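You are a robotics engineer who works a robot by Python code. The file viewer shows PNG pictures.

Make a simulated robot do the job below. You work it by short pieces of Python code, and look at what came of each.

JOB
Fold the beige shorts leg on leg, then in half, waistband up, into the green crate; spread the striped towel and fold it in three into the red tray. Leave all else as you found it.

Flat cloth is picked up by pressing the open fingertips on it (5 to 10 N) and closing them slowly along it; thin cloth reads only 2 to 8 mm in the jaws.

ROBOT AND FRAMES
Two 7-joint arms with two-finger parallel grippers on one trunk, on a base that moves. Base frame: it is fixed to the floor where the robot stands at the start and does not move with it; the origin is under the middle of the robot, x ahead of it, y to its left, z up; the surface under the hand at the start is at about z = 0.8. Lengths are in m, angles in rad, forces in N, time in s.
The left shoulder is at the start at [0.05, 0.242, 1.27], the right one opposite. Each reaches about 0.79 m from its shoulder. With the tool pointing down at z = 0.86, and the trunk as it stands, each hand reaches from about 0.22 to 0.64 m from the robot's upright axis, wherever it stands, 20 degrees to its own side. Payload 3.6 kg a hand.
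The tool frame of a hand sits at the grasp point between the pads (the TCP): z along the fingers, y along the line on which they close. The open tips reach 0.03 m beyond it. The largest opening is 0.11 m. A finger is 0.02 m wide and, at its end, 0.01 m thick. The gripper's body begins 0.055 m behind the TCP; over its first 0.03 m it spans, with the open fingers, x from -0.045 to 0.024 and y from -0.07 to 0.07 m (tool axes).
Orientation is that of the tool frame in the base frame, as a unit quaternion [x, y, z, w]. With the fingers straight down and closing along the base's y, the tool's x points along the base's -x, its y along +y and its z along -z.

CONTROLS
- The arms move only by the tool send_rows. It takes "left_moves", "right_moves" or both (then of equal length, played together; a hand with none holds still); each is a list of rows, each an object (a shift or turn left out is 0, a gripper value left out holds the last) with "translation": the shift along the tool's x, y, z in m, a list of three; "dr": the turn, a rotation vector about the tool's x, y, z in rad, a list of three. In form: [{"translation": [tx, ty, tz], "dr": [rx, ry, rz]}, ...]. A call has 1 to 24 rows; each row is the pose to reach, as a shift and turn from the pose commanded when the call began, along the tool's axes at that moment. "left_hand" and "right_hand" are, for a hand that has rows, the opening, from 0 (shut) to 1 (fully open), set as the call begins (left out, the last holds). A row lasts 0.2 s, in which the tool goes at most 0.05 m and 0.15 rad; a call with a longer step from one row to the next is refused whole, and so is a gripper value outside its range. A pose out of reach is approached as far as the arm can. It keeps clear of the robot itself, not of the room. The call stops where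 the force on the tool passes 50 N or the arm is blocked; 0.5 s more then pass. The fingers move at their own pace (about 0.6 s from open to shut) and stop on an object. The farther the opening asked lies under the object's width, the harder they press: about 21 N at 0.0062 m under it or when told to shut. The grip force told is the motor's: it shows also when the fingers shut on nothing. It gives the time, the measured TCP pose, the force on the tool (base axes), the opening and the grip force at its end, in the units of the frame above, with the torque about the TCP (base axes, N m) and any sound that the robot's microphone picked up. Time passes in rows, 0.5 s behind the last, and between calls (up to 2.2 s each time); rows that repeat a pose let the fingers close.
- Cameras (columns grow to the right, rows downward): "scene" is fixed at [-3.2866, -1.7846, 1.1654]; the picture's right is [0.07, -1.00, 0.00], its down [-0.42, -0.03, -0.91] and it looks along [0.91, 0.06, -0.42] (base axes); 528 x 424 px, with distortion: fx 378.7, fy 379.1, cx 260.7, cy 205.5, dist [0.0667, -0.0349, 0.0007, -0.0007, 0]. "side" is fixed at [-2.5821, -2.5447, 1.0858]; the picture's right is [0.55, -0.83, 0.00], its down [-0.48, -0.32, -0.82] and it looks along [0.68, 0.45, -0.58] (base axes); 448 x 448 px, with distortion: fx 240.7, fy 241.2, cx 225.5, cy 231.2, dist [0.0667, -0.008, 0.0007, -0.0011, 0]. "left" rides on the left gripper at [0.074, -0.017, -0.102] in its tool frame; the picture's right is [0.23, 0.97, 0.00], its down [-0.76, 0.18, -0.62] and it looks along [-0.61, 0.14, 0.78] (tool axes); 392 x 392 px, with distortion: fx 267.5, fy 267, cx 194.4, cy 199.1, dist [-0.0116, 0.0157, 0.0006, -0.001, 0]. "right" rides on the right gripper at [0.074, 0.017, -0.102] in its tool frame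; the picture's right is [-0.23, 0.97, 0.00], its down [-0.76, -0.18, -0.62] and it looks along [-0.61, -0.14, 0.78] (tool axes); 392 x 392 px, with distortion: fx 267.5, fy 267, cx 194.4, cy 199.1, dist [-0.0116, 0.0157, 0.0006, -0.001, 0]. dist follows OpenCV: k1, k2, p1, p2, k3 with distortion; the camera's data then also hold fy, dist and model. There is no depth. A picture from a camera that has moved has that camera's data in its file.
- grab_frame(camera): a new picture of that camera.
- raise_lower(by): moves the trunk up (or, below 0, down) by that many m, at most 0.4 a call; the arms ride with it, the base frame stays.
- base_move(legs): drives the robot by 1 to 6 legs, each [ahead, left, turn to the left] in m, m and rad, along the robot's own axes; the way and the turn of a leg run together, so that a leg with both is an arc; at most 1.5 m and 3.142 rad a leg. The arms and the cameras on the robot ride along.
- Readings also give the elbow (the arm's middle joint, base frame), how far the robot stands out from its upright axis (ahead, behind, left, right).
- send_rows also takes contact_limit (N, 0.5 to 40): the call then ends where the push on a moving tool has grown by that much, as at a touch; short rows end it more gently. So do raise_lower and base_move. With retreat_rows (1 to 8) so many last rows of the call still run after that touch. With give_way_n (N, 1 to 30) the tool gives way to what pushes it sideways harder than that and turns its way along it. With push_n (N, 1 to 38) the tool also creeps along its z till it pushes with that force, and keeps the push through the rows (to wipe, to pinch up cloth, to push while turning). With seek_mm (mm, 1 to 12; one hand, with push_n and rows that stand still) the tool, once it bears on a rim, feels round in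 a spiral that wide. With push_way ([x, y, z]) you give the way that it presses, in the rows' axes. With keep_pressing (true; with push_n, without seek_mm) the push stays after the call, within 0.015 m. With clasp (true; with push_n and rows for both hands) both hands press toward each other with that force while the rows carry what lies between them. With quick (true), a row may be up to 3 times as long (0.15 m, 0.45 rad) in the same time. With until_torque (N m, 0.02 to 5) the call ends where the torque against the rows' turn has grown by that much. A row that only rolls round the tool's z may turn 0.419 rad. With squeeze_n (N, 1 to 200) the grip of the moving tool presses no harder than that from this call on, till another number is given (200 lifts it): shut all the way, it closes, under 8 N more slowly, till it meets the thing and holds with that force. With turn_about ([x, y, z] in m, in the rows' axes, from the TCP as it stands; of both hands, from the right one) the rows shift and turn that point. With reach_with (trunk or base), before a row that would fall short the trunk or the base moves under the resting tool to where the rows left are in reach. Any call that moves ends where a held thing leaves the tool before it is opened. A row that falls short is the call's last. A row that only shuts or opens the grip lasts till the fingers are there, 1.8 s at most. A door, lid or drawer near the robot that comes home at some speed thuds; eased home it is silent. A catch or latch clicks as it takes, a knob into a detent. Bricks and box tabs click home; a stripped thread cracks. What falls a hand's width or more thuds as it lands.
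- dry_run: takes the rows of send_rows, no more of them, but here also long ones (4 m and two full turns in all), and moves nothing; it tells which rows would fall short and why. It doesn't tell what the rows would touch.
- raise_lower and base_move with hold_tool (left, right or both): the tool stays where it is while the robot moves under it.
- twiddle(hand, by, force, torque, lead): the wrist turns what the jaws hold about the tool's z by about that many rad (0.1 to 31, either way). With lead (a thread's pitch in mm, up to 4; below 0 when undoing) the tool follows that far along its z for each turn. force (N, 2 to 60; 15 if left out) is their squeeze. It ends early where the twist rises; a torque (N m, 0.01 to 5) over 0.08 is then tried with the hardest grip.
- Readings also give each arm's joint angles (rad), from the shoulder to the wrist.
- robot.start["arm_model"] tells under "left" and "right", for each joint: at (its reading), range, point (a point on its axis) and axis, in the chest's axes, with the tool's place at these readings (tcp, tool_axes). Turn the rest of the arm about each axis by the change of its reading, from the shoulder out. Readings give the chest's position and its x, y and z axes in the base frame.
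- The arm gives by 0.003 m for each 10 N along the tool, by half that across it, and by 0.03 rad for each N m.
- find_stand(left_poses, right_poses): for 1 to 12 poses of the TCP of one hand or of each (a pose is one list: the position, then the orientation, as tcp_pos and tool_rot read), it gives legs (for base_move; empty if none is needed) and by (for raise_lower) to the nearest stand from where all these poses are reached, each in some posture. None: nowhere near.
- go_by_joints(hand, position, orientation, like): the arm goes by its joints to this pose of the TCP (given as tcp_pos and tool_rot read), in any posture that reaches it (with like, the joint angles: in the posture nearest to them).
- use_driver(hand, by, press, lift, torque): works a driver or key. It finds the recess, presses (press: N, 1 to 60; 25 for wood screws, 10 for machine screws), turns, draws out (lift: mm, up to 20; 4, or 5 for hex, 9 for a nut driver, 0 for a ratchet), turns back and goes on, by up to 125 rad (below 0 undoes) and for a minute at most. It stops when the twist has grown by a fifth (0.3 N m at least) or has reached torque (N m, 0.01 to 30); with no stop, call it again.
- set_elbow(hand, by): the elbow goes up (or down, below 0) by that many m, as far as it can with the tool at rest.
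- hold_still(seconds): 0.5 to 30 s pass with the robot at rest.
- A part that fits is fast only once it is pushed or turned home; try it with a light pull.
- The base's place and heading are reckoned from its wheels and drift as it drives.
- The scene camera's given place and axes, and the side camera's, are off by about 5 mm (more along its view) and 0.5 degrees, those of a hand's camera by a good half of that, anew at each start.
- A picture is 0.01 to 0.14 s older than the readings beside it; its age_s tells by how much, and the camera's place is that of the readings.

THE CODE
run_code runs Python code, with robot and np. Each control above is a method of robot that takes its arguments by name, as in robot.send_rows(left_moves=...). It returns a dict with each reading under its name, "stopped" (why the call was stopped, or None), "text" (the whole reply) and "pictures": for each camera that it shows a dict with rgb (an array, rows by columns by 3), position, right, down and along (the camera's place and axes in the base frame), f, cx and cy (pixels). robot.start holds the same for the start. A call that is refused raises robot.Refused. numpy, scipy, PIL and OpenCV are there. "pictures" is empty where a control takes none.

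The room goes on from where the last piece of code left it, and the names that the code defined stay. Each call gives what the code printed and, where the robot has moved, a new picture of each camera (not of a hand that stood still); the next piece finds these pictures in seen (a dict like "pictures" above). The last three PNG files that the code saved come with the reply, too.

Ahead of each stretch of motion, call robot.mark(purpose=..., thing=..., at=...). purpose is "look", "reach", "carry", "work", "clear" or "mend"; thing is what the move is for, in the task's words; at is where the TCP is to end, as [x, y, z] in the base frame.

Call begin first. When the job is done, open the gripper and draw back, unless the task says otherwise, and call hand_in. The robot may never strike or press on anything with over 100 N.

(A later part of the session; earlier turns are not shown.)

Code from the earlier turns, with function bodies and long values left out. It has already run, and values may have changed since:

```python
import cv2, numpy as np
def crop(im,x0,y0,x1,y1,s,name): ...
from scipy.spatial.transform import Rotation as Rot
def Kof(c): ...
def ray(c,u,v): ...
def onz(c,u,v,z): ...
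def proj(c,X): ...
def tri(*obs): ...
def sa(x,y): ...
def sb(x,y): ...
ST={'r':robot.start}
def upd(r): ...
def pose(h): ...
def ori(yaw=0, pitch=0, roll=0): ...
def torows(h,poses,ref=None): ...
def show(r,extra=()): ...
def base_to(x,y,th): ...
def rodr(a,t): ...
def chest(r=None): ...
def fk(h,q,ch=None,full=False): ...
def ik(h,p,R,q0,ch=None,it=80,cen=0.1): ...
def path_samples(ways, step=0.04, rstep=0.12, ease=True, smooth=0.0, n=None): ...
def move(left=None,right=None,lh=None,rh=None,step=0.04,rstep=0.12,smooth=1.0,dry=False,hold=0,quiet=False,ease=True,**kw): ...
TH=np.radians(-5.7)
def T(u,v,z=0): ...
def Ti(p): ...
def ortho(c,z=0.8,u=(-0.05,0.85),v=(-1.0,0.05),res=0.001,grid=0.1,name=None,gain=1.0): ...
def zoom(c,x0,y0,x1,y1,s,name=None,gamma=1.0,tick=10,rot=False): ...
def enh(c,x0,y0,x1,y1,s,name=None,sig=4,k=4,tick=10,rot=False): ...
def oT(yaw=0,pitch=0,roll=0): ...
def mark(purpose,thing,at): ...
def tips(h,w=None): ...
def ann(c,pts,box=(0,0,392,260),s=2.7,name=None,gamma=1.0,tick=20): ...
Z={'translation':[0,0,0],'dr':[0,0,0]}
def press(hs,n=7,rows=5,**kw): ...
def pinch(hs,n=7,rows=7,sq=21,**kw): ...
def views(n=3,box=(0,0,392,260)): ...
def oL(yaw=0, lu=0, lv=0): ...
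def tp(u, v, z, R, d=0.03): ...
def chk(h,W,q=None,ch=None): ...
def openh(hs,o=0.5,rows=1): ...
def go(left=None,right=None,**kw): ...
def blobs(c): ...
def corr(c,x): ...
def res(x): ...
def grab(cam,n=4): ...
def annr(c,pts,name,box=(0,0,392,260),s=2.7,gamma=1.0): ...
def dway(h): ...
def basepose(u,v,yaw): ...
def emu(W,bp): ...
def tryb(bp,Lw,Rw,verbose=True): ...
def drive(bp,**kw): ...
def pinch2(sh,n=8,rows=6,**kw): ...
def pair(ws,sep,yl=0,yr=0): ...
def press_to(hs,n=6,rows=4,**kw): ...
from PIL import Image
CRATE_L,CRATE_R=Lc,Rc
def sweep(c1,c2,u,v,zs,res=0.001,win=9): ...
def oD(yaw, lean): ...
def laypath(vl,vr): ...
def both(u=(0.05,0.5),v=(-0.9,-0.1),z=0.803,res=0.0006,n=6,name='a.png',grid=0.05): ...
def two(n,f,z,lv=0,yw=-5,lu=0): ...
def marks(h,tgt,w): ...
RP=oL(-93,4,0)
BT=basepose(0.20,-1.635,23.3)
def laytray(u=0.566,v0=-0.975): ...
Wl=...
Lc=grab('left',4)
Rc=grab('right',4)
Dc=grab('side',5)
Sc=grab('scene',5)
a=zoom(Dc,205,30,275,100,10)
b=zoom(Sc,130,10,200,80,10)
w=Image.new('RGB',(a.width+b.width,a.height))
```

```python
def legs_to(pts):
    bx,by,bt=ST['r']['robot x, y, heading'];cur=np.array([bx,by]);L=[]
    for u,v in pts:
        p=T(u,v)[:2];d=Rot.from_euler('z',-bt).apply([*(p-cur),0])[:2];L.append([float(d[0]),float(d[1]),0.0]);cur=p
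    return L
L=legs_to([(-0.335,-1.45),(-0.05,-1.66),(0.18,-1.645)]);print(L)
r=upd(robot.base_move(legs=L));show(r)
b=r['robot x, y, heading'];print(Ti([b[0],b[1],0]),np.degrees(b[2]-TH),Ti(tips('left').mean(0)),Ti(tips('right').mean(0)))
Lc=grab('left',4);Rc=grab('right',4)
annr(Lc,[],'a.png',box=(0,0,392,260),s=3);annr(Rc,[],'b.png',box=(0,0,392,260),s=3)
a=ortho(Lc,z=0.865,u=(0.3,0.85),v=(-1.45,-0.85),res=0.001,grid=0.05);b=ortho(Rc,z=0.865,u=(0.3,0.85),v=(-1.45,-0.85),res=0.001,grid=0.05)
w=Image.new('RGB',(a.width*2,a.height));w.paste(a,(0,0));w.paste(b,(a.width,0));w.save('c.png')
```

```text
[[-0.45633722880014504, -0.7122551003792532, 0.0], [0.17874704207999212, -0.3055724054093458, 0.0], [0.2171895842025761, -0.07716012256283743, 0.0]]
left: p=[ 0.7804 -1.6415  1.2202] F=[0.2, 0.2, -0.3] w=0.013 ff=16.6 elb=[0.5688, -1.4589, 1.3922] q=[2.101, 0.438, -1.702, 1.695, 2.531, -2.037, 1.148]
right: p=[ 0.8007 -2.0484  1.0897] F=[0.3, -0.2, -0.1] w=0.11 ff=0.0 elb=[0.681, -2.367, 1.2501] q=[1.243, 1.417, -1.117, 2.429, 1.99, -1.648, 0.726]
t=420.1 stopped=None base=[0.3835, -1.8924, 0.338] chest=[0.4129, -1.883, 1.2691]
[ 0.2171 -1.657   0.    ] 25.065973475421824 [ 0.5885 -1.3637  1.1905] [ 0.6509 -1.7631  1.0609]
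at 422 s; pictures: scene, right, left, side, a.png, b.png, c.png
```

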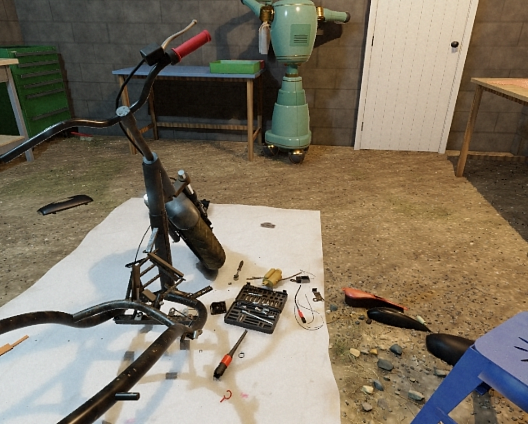

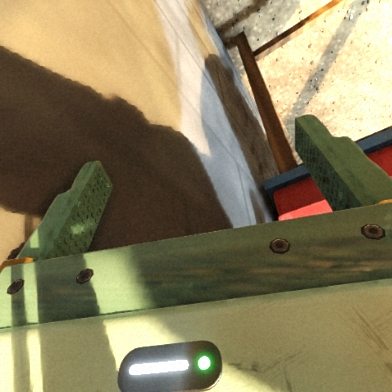

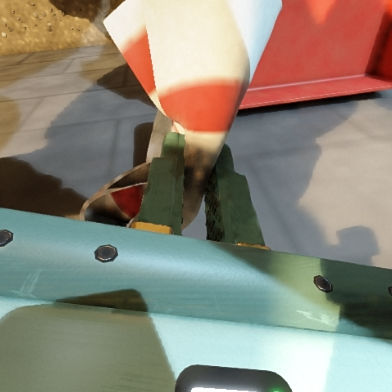

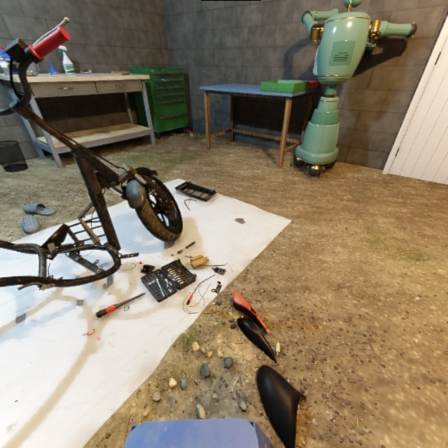

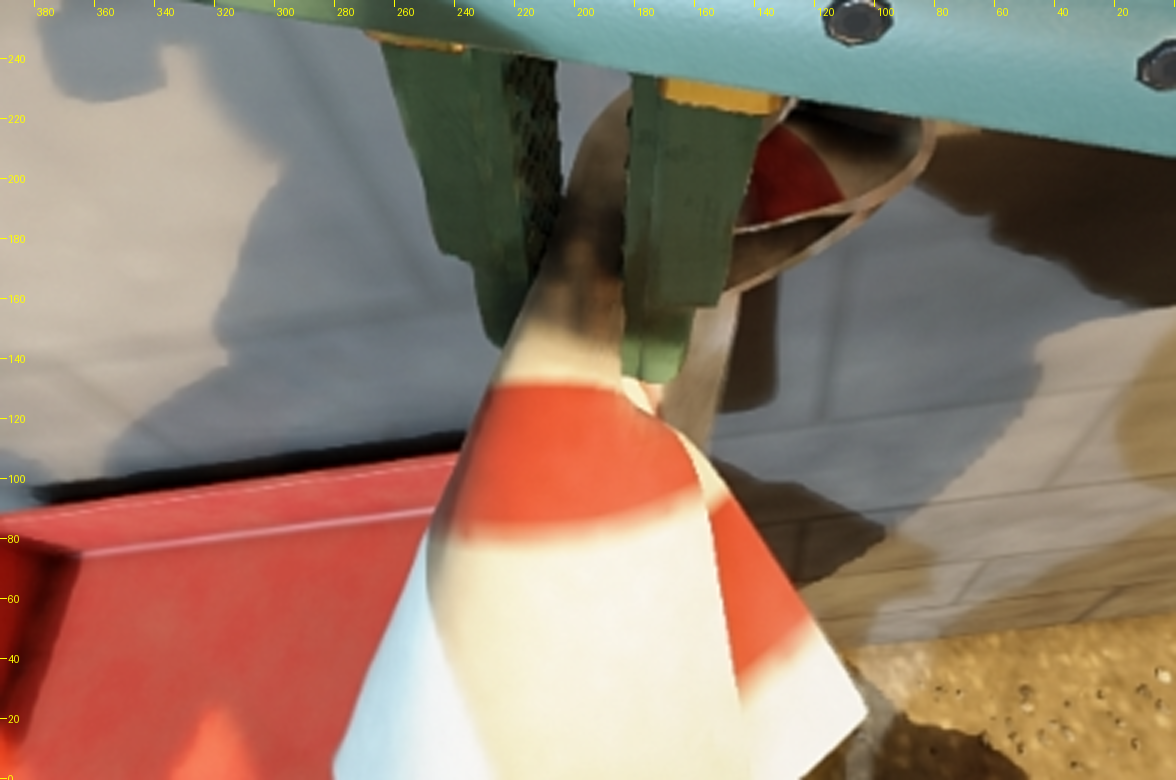

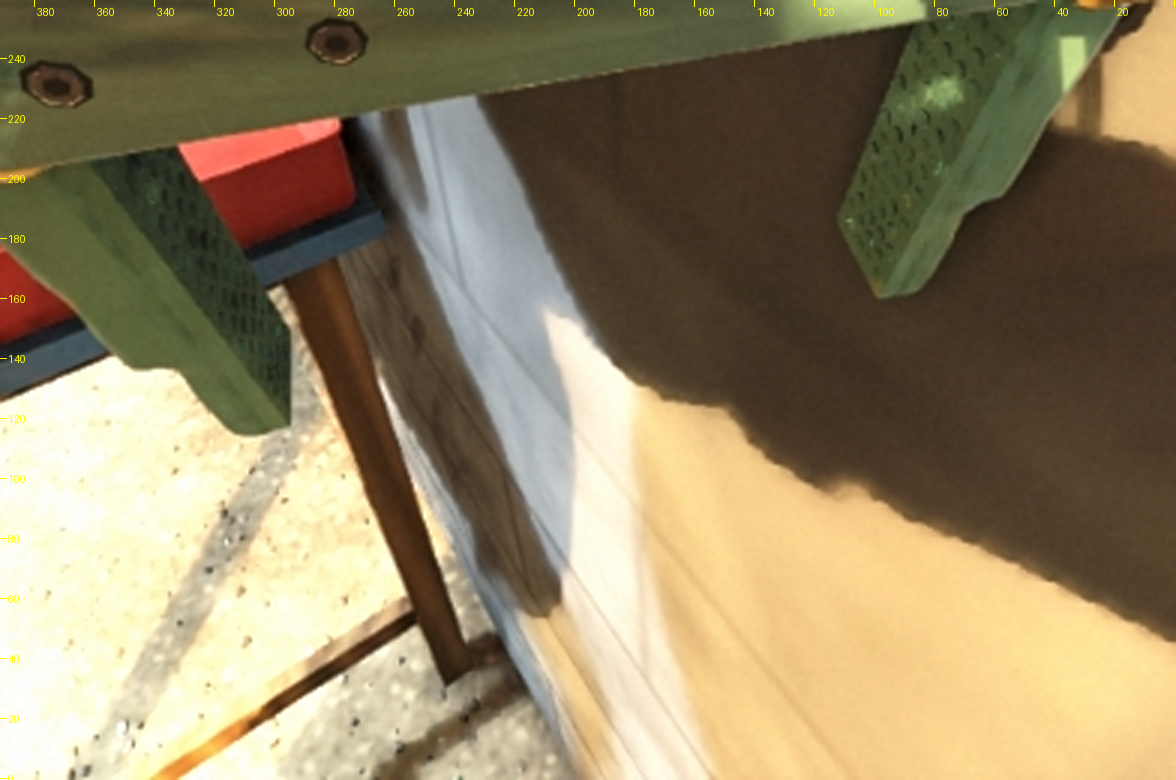

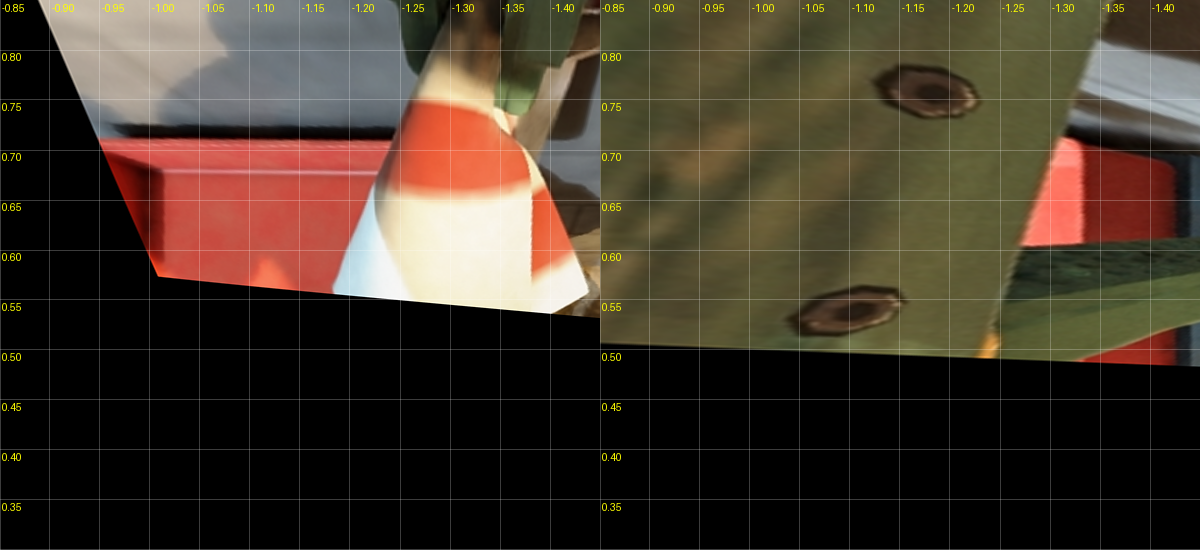

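```python
print('floor FL',Ti(onz(Lc,364,75,0.804)),'floor far line',Ti(onz(Lc,250,90,0.804)),'floor left line',Ti(onz(Lc,380,25,0.804)))
print('rim far',Ti(onz(Lc,385,87,0.865)),Ti(onz(Lc,242,107,0.865)))
print('rim right',Ti(onz(Rc,280,214,0.865)),Ti(onz(Rc,323,199,0.865)),Ti(onz(Rc,388,175,0.865)))
print('tray bottom right',Ti(onz(Rc,275,192,0.80)),Ti(onz(Rc,309,177,0.80)),Ti(onz(Rc,390,146,0.80)))
print('table corner',Ti(onz(Rc,264,189,0.80)))
print('wall',Ti(onz(Rc,200,0,0)),Ti(onz(Rc,226,52,0)),Ti(onz(Lc,80,46,0)),Ti(onz(Lc,5,53,0)))
print('old floor FL',Ti(onz(CRATE_R,38,213,0.804)),'old rim right',Ti(onz(CRATE_L,300,247,0.865)),Ti(onz(CRATE_L,343,254,0.865)))
Dc=grab('side',6);Sc=grab('scene',6)
a=zoom(Dc,260,0,340,110,8);b=zoom(Sc,215,0,305,110,8)
w=Image.new('RGB',(a.width+b.width,a.height));w.paste(a,(0,0));w.paste(b,(a.width,0));w.save('c.png')
print(proj(Sc,[tips('left').mean(0),tips('left').mean(0)-[0,0,0.25]]))
```

```text
floor FL [ 0.7027 -0.9638  0.804 ] floor far line [ 0.7013 -1.2008  0.804 ] floor left line [ 0.6178 -0.9641  0.804 ]
rim far [ 0.7077 -0.9617  0.865 ] [ 0.7073 -1.2347  0.865 ]
rim right [ 0.702  -1.3349  0.865 ] [ 0.6109 -1.3342  0.865 ] [ 0.4938 -1.3382  0.865 ]
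tray bottom right [ 0.7006 -1.3266  0.8   ] [ 0.6199 -1.3326  0.8   ] [ 0.4632 -1.3298  0.8   ]
table corner [ 0.7172 -1.3539  0.8   ]
wall [ 0.7297 -1.5042  0.    ] [ 0.7396 -1.2838  0.    ] [ 0.7174 -1.6732  0.    ] [ 0.7114 -1.9709  0.    ]
old floor FL [ 0.6987 -0.93    0.804 ] old rim right [ 0.5923 -1.3132  0.865 ] [ 0.6975 -1.3115  0.865 ]
[[273.172   25.6786]
 [272.8032  54.1127]]
at 422 s; pictures: c.png
```

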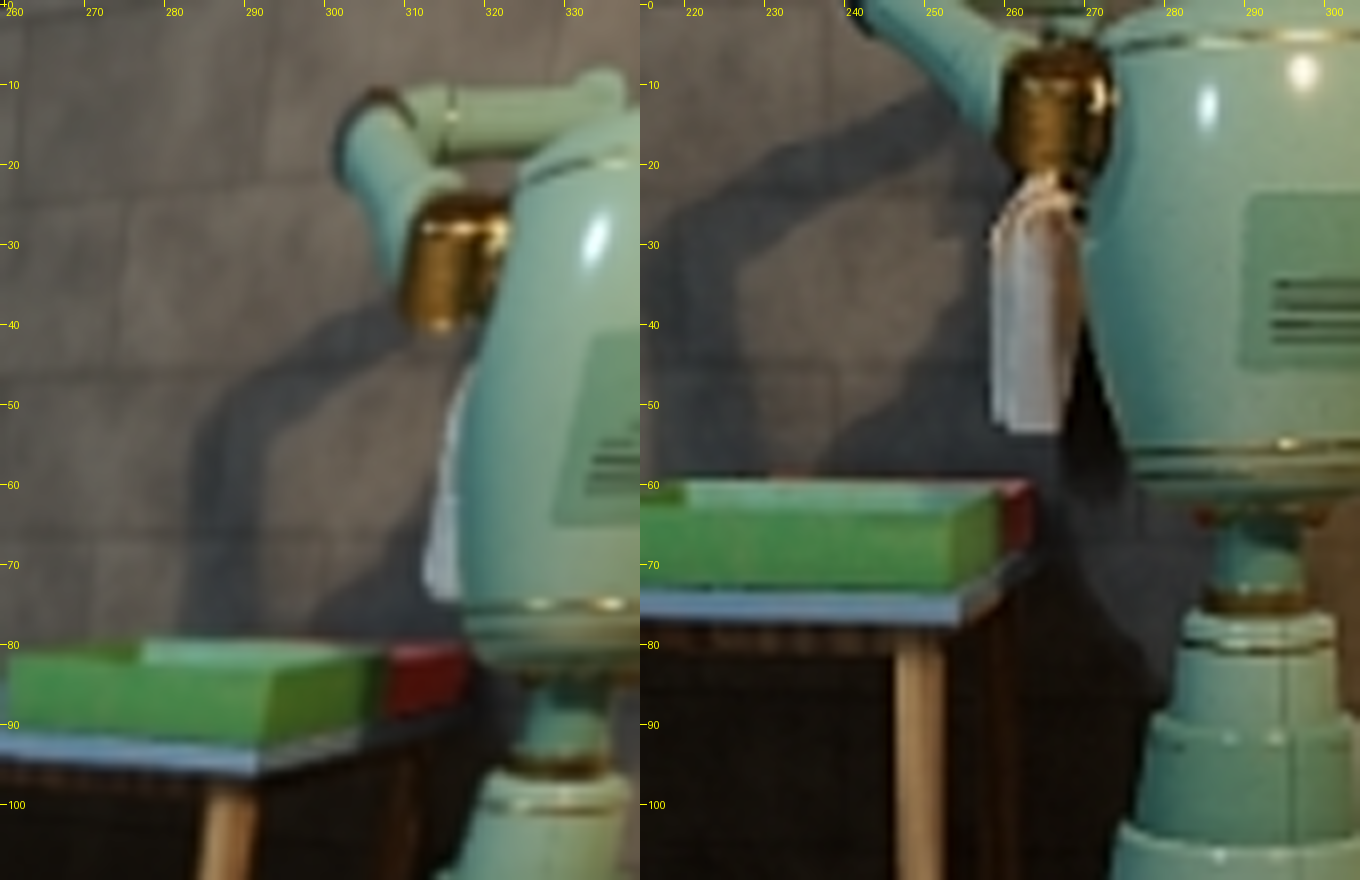

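```python
UT=0.571
for p,R in [((0.56,-1.56,1.10),oD(80,22)),((0.55,-1.55,1.08),oD(78,25)),((0.57,-1.58,1.05),oD(78,25))]:
    W=[(T(0.61,-1.72,1.085),oD(72,18)),(T(*p),R)]
    move(right=W,left=[tp(0.58,-1.22,1.18,oL(-10,0,10)),tp(UT,-1.015,1.14,oL(0,0,12))],dry=True);chk('right',W)
```

```text
dry 10 every row is in reach
right [ 0.61  -1.72   1.085] [ 1.33  1.25 -1.23  2.49  1.91 -1.66  0.94] err 0.0116 mg 0.02 [ 0.6  -2.06  1.24]
right [ 0.56 -1.56  1.1 ] [ 1.57  0.63 -1.45  2.33  1.81 -1.66  1.25] err 0.0 mg 0.18 [ 0.68 -1.89  1.25]
dry 10 every row is in reach
right [ 0.61  -1.72   1.085] [ 1.33  1.25 -1.23  2.49  1.91 -1.66  0.94] err 0.0116 mg 0.02 [ 0.6  -2.06  1.24]
right [ 0.55 -1.55  1.08] [ 1.48  0.6  -1.46  2.36  1.66 -1.66  1.33] err 0.0 mg 0.15 [ 0.67 -1.88  1.22]
dry 10 every row is in reach
right [ 0.61  -1.72   1.085] [ 1.33  1.25 -1.23  2.49  1.91 -1.66  0.94] err 0.0116 mg 0.02 [ 0.6  -2.06  1.24]
right [ 0.57 -1.58  1.05] [ 1.32  0.74 -1.41  2.39  1.57 -1.63  1.19] err 0.0 mg 0.13 [ 0.66 -1.93  1.19]
at 422 s; pictures: scene, side
```

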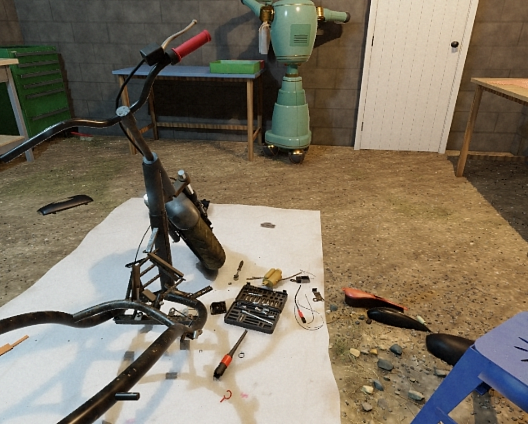

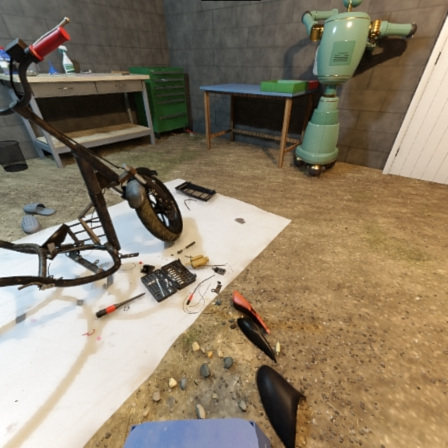

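```python
for p,R in [((0.58,-1.72,0.99),oD(76,32)),((0.57,-1.70,0.97),oD(78,35)),((0.585,-1.72,1.02),oD(76,28))]:
    W=[(T(*p),R)]
    move(right=W,dry=True);chk('right',W)
print(Ti(ST['r']['right_elbow']))
```

```text
dry 5 right hand would fall short: row 3, 4, 5 (row 3: joint 4 at its end (1 is at the shoulder); short by 0.033 m and 0.07 rad; the last pose is in reach with the trunk moved by 0.05 m; with reach_with the robot looks for a place from which the rows are in reach)
right [ 0.58 -1.72  0.99] [ 0.77  1.38 -1.22  2.49  1.12 -1.05  0.68] err 0.041 mg 0.02 [ 0.55 -2.1   1.21]
dry 5 right hand would fall short: row 2, 3, 4, 5 (row 2: joint 4 at its end (1 is at the shoulder); short by 0.007 m and 0.017 rad; the last pose is in reach with the trunk moved by 0.05 m; with reach_with the robot looks for a place from which the rows are in reach)
right [ 0.57 -1.7   0.97] [ 0.69  1.3  -1.24  2.49  0.97 -1.    0.69] err 0.0223 mg 0.02 [ 0.55 -2.09  1.18]
dry 4 right hand would fall short: row 2, 3, 4 (row 2: joint 4 at its end (1 is at the shoulder); short by 0.011 m and 0.017 rad; the last pose is in reach with the trunk moved by 0.05 m; with reach_with the robot looks for a place from which the rows are in reach)
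right [ 0.585 -1.72   1.02 ] [ 0.91  1.37 -1.19  2.49  1.37 -1.24  0.71] err 0.0529 mg 0.02 [ 0.56 -2.1   1.22]
[ 0.5603 -2.0997  1.2501]
at 422 s; pictures: scene, side
```

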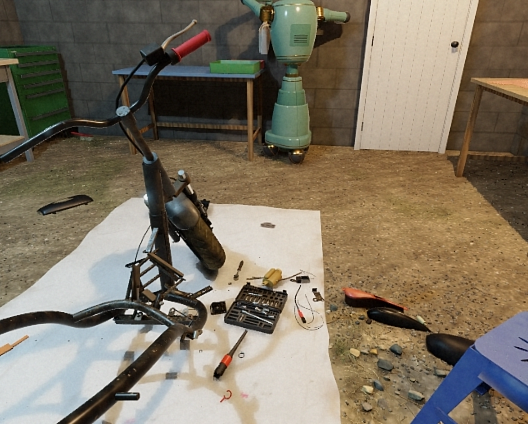

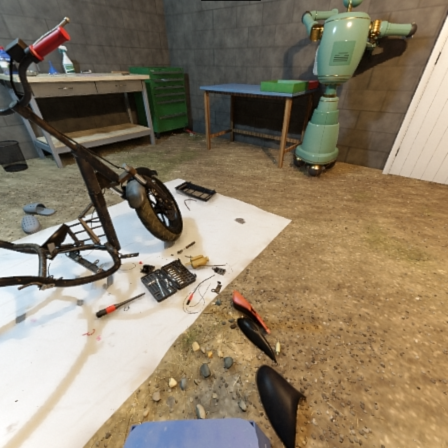

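```python
BT=basepose(0.172,-1.652,25.0)
LP=[tp(UT,-1.01,1.13,oL(0,0,16)),tp(UT,-1.0,1.065,oL(0,0,16)),tp(UT,-1.09,0.975,oL(0,0,16)),tp(UT,-1.175,0.895,oL(0,0,18)),tp(UT,-1.245,0.83,oL(0,0,20))]
rr=move(left=emu(LP,BT),dry=True);chk('left',emu(LP,BT))
if 'every row' in rr['text']:
    mark('carry','striped towel',LP[-1][0])
    r=drive(BT)
    r=go(left=[tp(0.56,-1.22,1.175,oL(-8,1,12)),LP[0]],step=0.028)
    Lc=grab('left',4)
    annr(Lc,[T(0.702,-0.964,0.804),T(0.452,-0.964,0.804),T(0.702,-1.2,0.804)],'a.png',box=(0,0,392,260),s=3)
    Dc=grab('side',6);Sc=grab('scene',6)
    a=zoom(Dc,255,20,335,100,9);b=zoom(Sc,200,0,290,80,9)
    w=Image.new('RGB',(a.width+b.width,a.height));w.paste(a,(0,0));w.paste(b,(a.width,0));w.save('c.png')
```

```text
dry 20 every row is in reach
left [ 0.615 -1.023  1.159] [ 1.72  0.59 -1.41  0.82  1.91 -2.08  0.45] err 0.0 mg 0.78 [ 0.34 -1.17  1.29]
left [ 0.615 -1.013  1.094] [ 1.57  0.59 -1.3   0.8   1.73 -1.96  0.37] err 0.0 mg 0.77 [ 0.34 -1.16  1.25]
left [ 0.616 -1.103  1.004] [ 1.4   0.64 -1.38  1.18  1.69 -1.89  0.7 ] err 0.0 mg 0.98 [ 0.33 -1.16  1.2 ]
left [ 0.616 -1.189  0.924] [ 1.25  0.54 -1.43  1.3   1.54 -1.83  0.94] err 0.0 mg 0.94 [ 0.34 -1.18  1.16]
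left [ 0.616 -1.26   0.858] [ 1.11  0.39 -1.45  1.26  1.37 -1.81  1.08] err 0.0 mg 0.79 [ 0.36 -1.22  1.12]
left: p=[ 0.7372 -1.6308  1.2195] F=[0.0, 0.3, -0.6] w=0.013 ff=15.7 elb=[0.524, -1.4491, 1.3919] q=[2.101, 0.438, -1.702, 1.695, 2.531, -2.037, 1.148]
right: p=[ 0.7575 -2.0375  1.0888] F=[0.3, -0.4, -0.2] w=0.11 ff=0.0 elb=[0.6367, -2.357, 1.2499] q=[1.243, 1.417, -1.117, 2.429, 1.99, -1.648, 0.726]
t=423.3 stopped=None base=[0.3436, -1.882, 0.338] chest=[0.3697, -1.8724, 1.2692]
base in table [ 0.1764 -1.6506] 25.065973475421824
dry 14 every row is in reach
left: p=[ 0.7989 -1.2927  1.159 ] F=[0.1, 0.5, -0.4] w=0.0125 ff=15.6 elb=[0.512, -1.4051, 1.3111] q=[1.82, 0.597, -1.651, 0.827, 2.037, -1.974, 0.421]
right: p=[ 0.757  -2.0374  1.0892] F=[0.0, -0.5, 0.0] w=0.11 ff=0.0 elb=[0.6367, -2.357, 1.2499] q=[1.243, 1.417, -1.117, 2.429, 1.99, -1.648, 0.726]
t=427.7 stopped=None base=[0.3436, -1.882, 0.338] chest=[0.3692, -1.8721, 1.2693]
  > left joints allow a turn about the tool's z of: [3.491, -2.618]
at 430 s; pictures: scene, right, left, side, a.png, c.png
```

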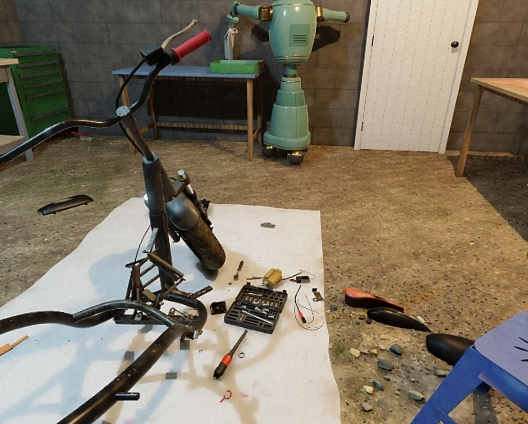

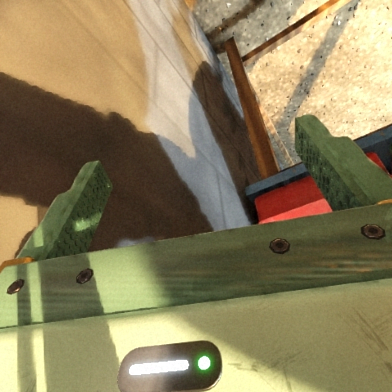

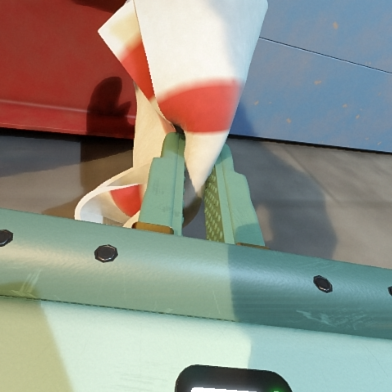

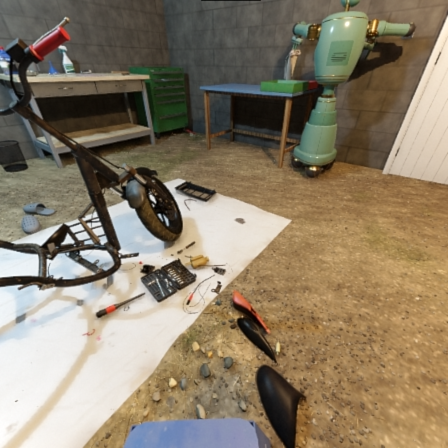

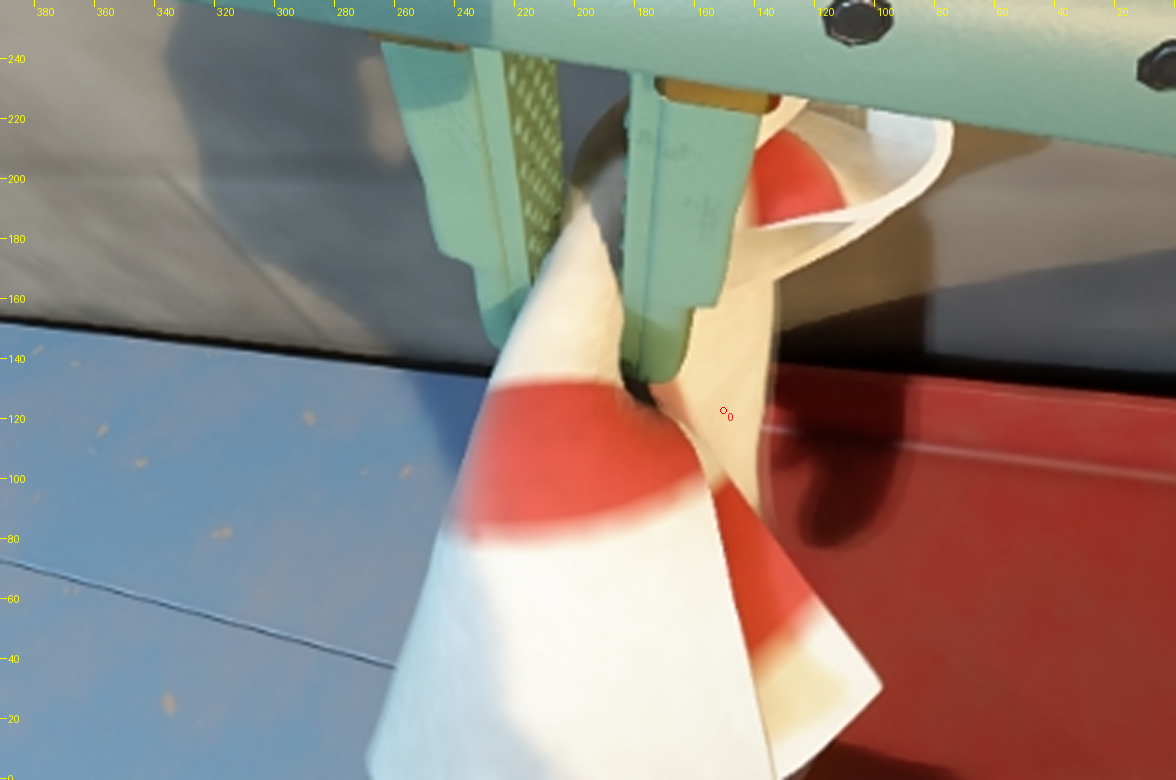

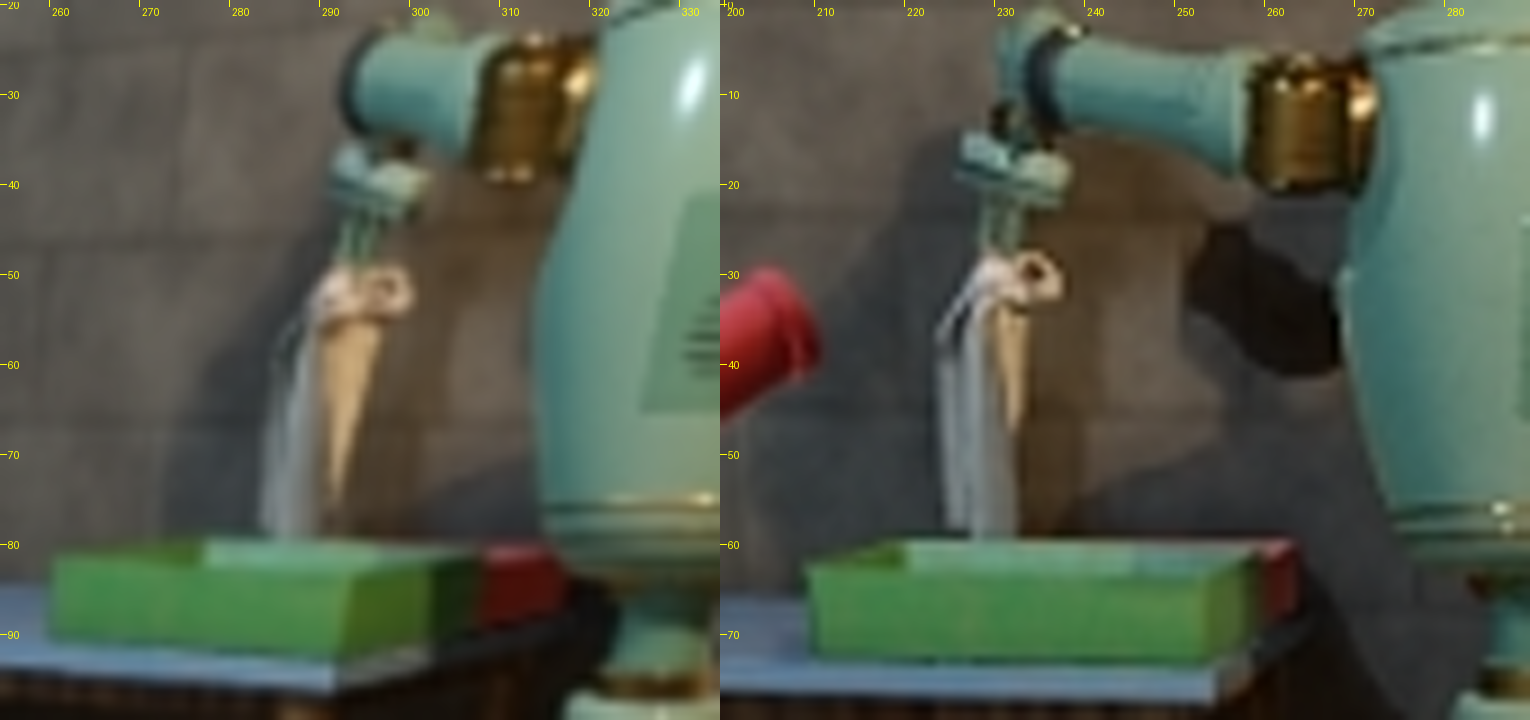

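```python
LP=[tp(UT,-1.02,1.10,oL(0,0,16)),tp(UT,-1.022,1.062,oL(0,0,16)),tp(UT,-1.095,0.985,oL(0,0,16)),tp(UT,-1.17,0.91,oL(0,0,18)),tp(UT,-1.225,0.85,oL(0,0,20))]
r=go(left=LP,step=0.018)
Lc=grab('left',5)
annr(Lc,[T(0.702,-0.964,0.804),T(0.452,-0.964,0.804),T(0.702,-1.325,0.804)],'a.png',box=(0,0,392,280),s=3)
ortho(Lc,z=0.815,u=(0.42,0.75),v=(-1.36,-0.92),res=0.0005,grid=0.05,name='b.png')
Dc=grab('side',6);Sc=grab('scene',6)
a=zoom(Dc,255,20,335,100,9);b=zoom(Sc,200,0,290,80,9)
w=Image.new('RGB',(a.width+b.width,a.height));w.paste(a,(0,0));w.paste(b,(a.width,0));w.save('c.png')
```

```text
dry 22 every row is in reach
left: p=[ 0.7782 -1.5078  0.8788] F=[0.2, 0.4, 0.4] w=0.0125 ff=15.2 elb=[0.5408, -1.447, 1.182] q=[1.388, 0.422, -1.847, 1.3, 1.576, -1.576, 1.077]
right: p=[ 0.757  -2.0376  1.0892] F=[0.3, -0.2, -0.2] w=0.11 ff=0.0 elb=[0.6367, -2.357, 1.2499] q=[1.244, 1.417, -1.115, 2.431, 1.991, -1.648, 0.726]
t=434.9 stopped=None base=[0.3437, -1.882, 0.338] chest=[0.3692, -1.8723, 1.269]
  > left joints allow a turn about the tool's z of: [4.014, -1.92]
at 435 s; pictures: scene, left, side, a.png, b.png, c.png
```

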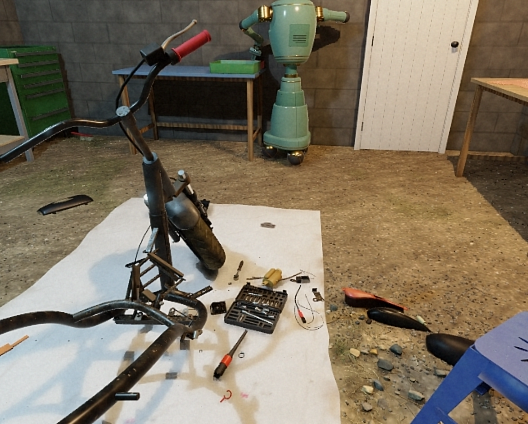

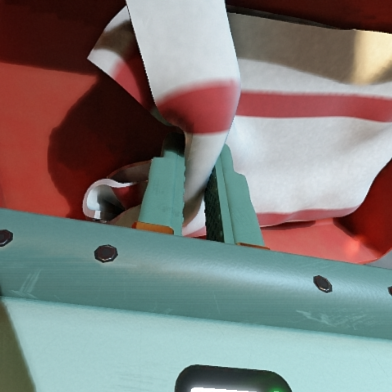

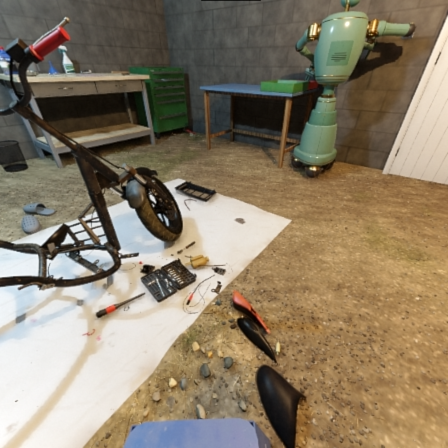

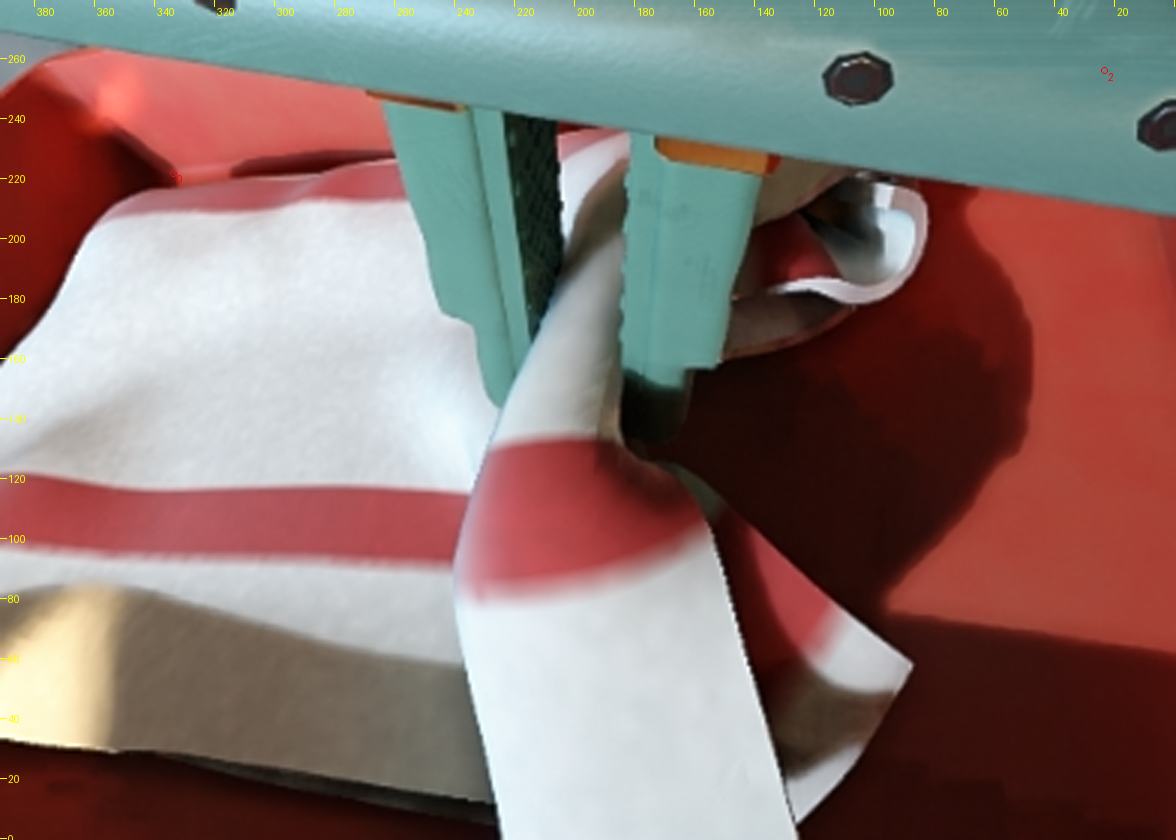

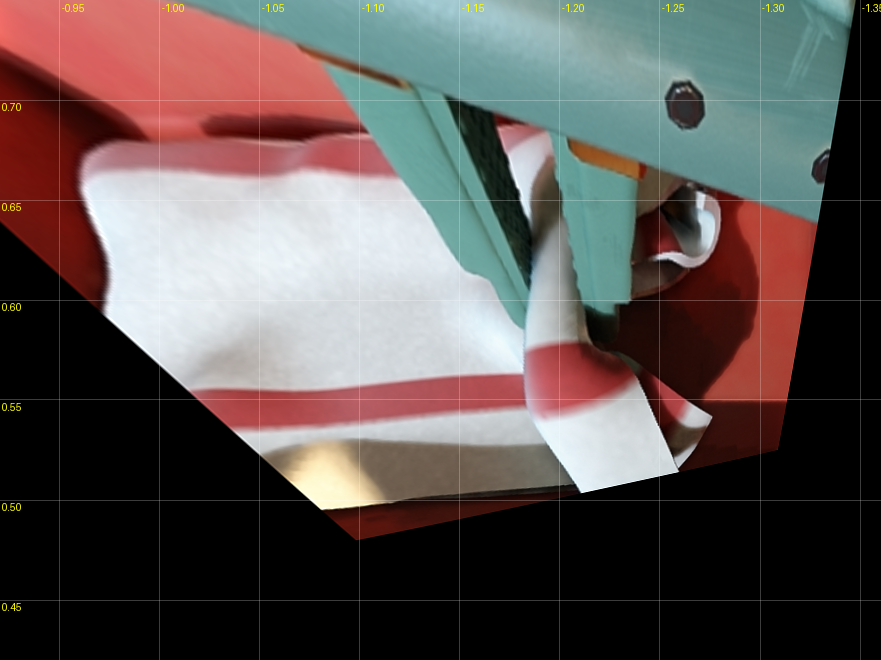

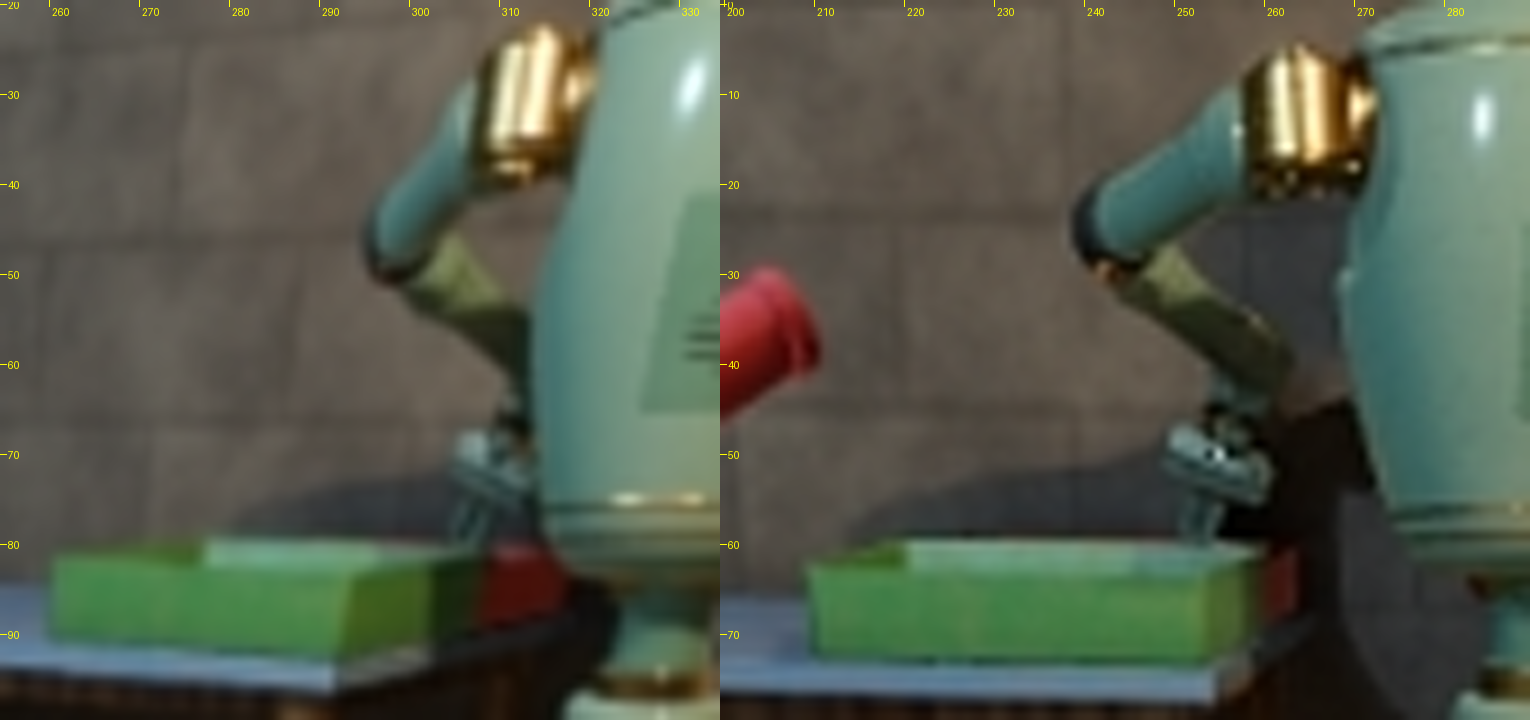

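```python
r=go(left=[tp(UT-0.002,-1.246,0.828,oL(0,0,19))],step=0.012)
Wc=[tp(UT-0.002,-1.252,0.845,oL(0,0,18)),tp(UT-0.005,-1.258,0.91,oL(0,0,14)),(T(0.50,-1.20,1.05),oL(-6,0,6)),(T(0.44,-1.14,1.15),oL(-13,-6,0))]
mark('clear','striped towel',Wc[-1][0])
move(left=Wc,dry=True)
r=upd(robot.send_rows(left_moves=[Z]*2,left_hand=0.55,squeeze_n=200));show(r)
r=go(left=Wc,step=0.028,lh=1.0)
Lc=grab('left',6)
annr(Lc,[],'a.png',box=(0,0,392,260),s=3.5)
ortho(Lc,z=0.815,u=(0.38,0.75),v=(-1.38,-0.90),res=0.0005,grid=0.05,name='b.png')
```

```text
dry 4 every row is in reach
left: p=[ 0.7736 -1.5277  0.8561] F=[0.1, 0.6, 0.5] w=0.0125 ff=15.3 elb=[0.5452, -1.4589, 1.1678] q=[1.342, 0.379, -1.854, 1.278, 1.545, -1.552, 1.114]
right: p=[ 0.757  -2.0376  1.0892] F=[0.4, -0.1, -0.1] w=0.11 ff=0.0 elb=[0.6367, -2.357, 1.2499] q=[1.244, 1.417, -1.115, 2.431, 1.991, -1.648, 0.726]
t=436.1 stopped=None base=[0.3437, -1.882, 0.338] chest=[0.3692, -1.8723, 1.269]
  > left joints allow a turn about the tool's z of: [4.014, -1.92]
dry 10 every row is in reach
left: p=[ 0.7732 -1.5276  0.856 ] F=[0.0, 0.2, 0.6] w=0.0608 ff=0.1 elb=[0.544, -1.459, 1.1681] q=[1.342, 0.38, -1.854, 1.278, 1.546, -1.553, 1.114]
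right: p=[ 0.757  -2.0376  1.0892] F=[0.0, -0.2, -0.1] w=0.11 ff=0.0 elb=[0.6367, -2.357, 1.2499] q=[1.244, 1.417, -1.115, 2.431, 1.991, -1.648, 0.726]
t=437.1 stopped=None base=[0.3437, -1.882, 0.338] chest=[0.3692, -1.8723, 1.269]
  > left joints allow a turn about the tool's z of: [4.014, -1.92]
dry 14 every row is in reach
left: p=[ 0.6568 -1.4005  1.1497] F=[0.2, 0.0, 0.4] w=0.11 ff=0.1 elb=[0.394, -1.3401, 1.3149] q=[1.937, 1.023, -1.728, 1.686, 2.501, -2.164, 0.745]
right: p=[ 0.7568 -2.0376  1.0892] F=[0.2, -0.3, -0.2] w=0.11 ff=0.1 elb=[0.6367, -2.357, 1.2499] q=[1.243, 1.417, -1.115, 2.431, 1.991, -1.648, 0.726]
t=440.4 stopped=None base=[0.3437, -1.882, 0.338] chest=[0.369, -1.8722, 1.2691]
  > left joints allow a turn about the tool's z of: [4.189, -2.618]
at 440 s; pictures: scene, left, side, a.png, b.png
```

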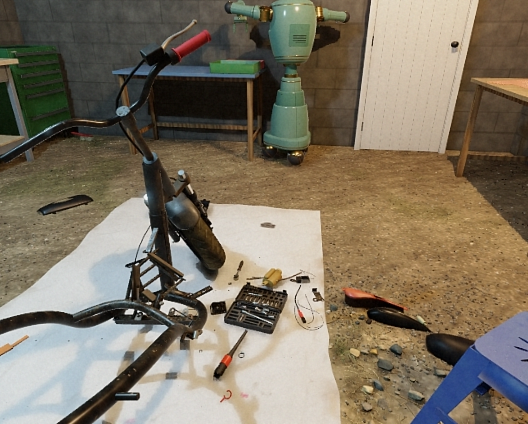

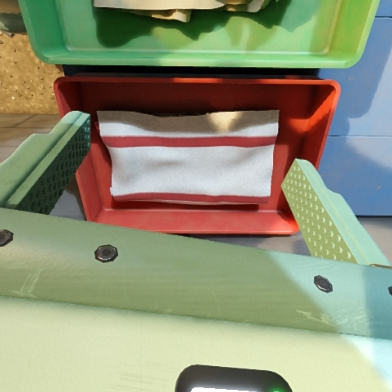

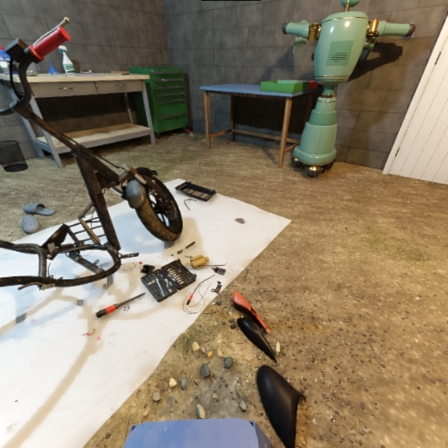

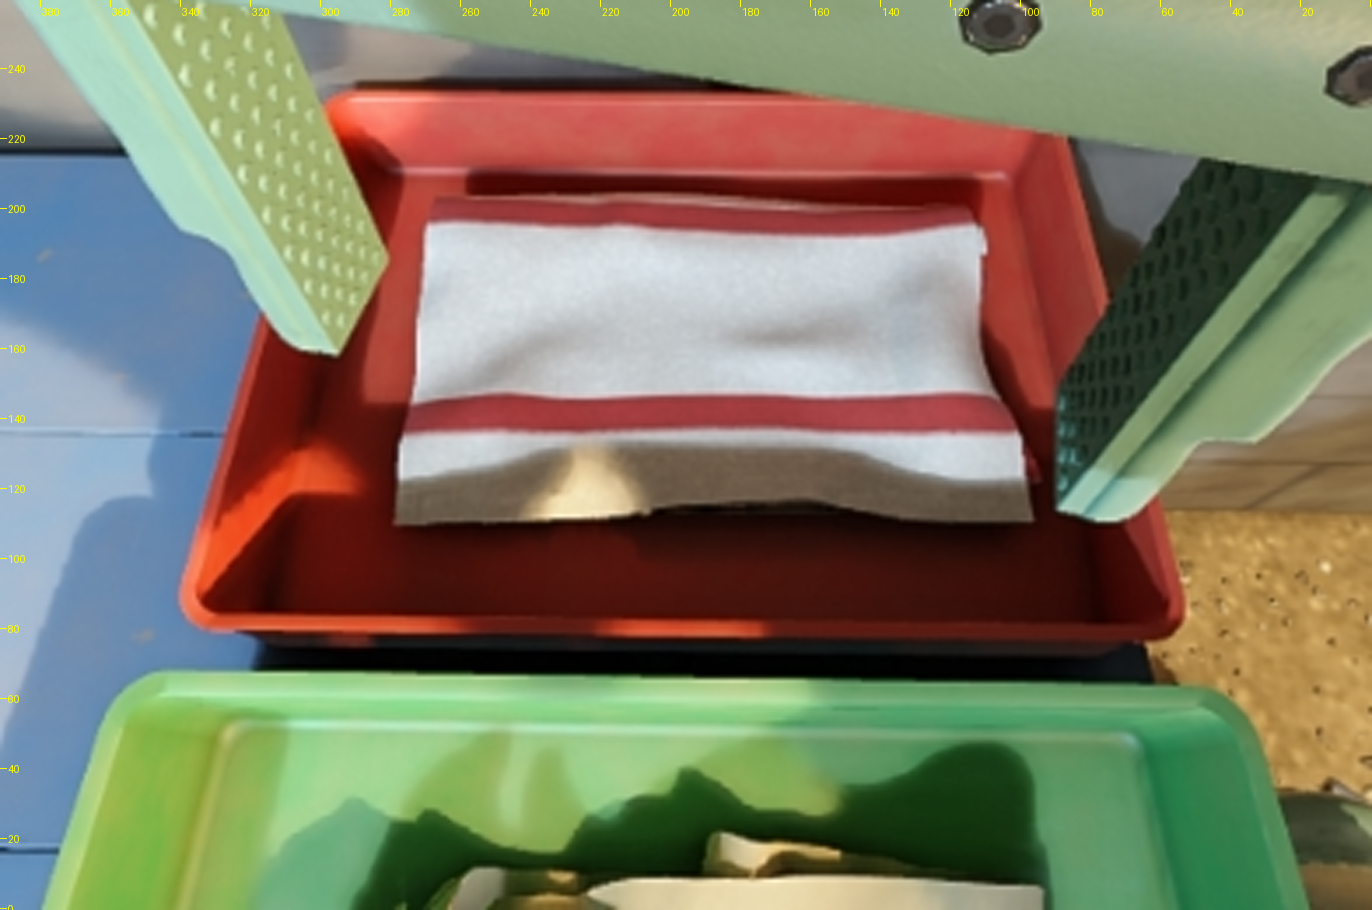

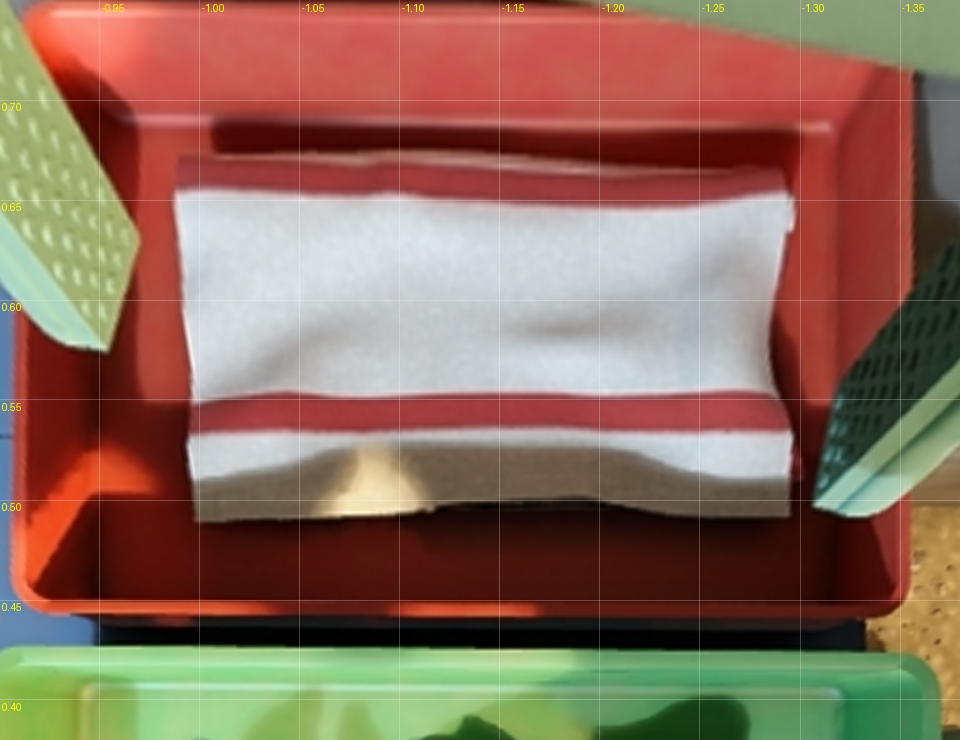

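```python
Lc=grab('left',8)
zoom(Lc,70,90,300,220,6,'c.png',gamma=0.6,rot=True)
W=[(T(0.16,-1.19,1.19),oL(-5,-8,0))]
mark('clear','striped towel',W[-1][0])
r=go(left=W)
Lc=grab('left',8)
annr(Lc,[],'a.png',box=(0,0,392,260),s=3.5,gamma=0.8)
ortho(Lc,z=0.825,u=(0.0,0.46),v=(-1.38,-0.90),res=0.0005,grid=0.05,name='b.png')
```

```text
dry 9 left hand would fall short: row 6, 7, 8, 9 (row 6: joint 5 at its end (1 is at the shoulder); short by 0.018 m and 0.017 rad; another posture of the arm reaches the last pose; with reach_with the robot looks for a place from which the rows are in reach)
Traceback (most recent call last):
  File "code145", line 5, in <module>
    r=go(left=W)
  File "code23", line 5, in go
    if 'every row is in reach' not in r['text']: raise Exception('not in reach')
                                                 ^^^^^^^^^^^^^^^^^^^^^^^^^^^^^^^
Exception: not in reach
at 440 s; pictures: scene, side, c.png
```

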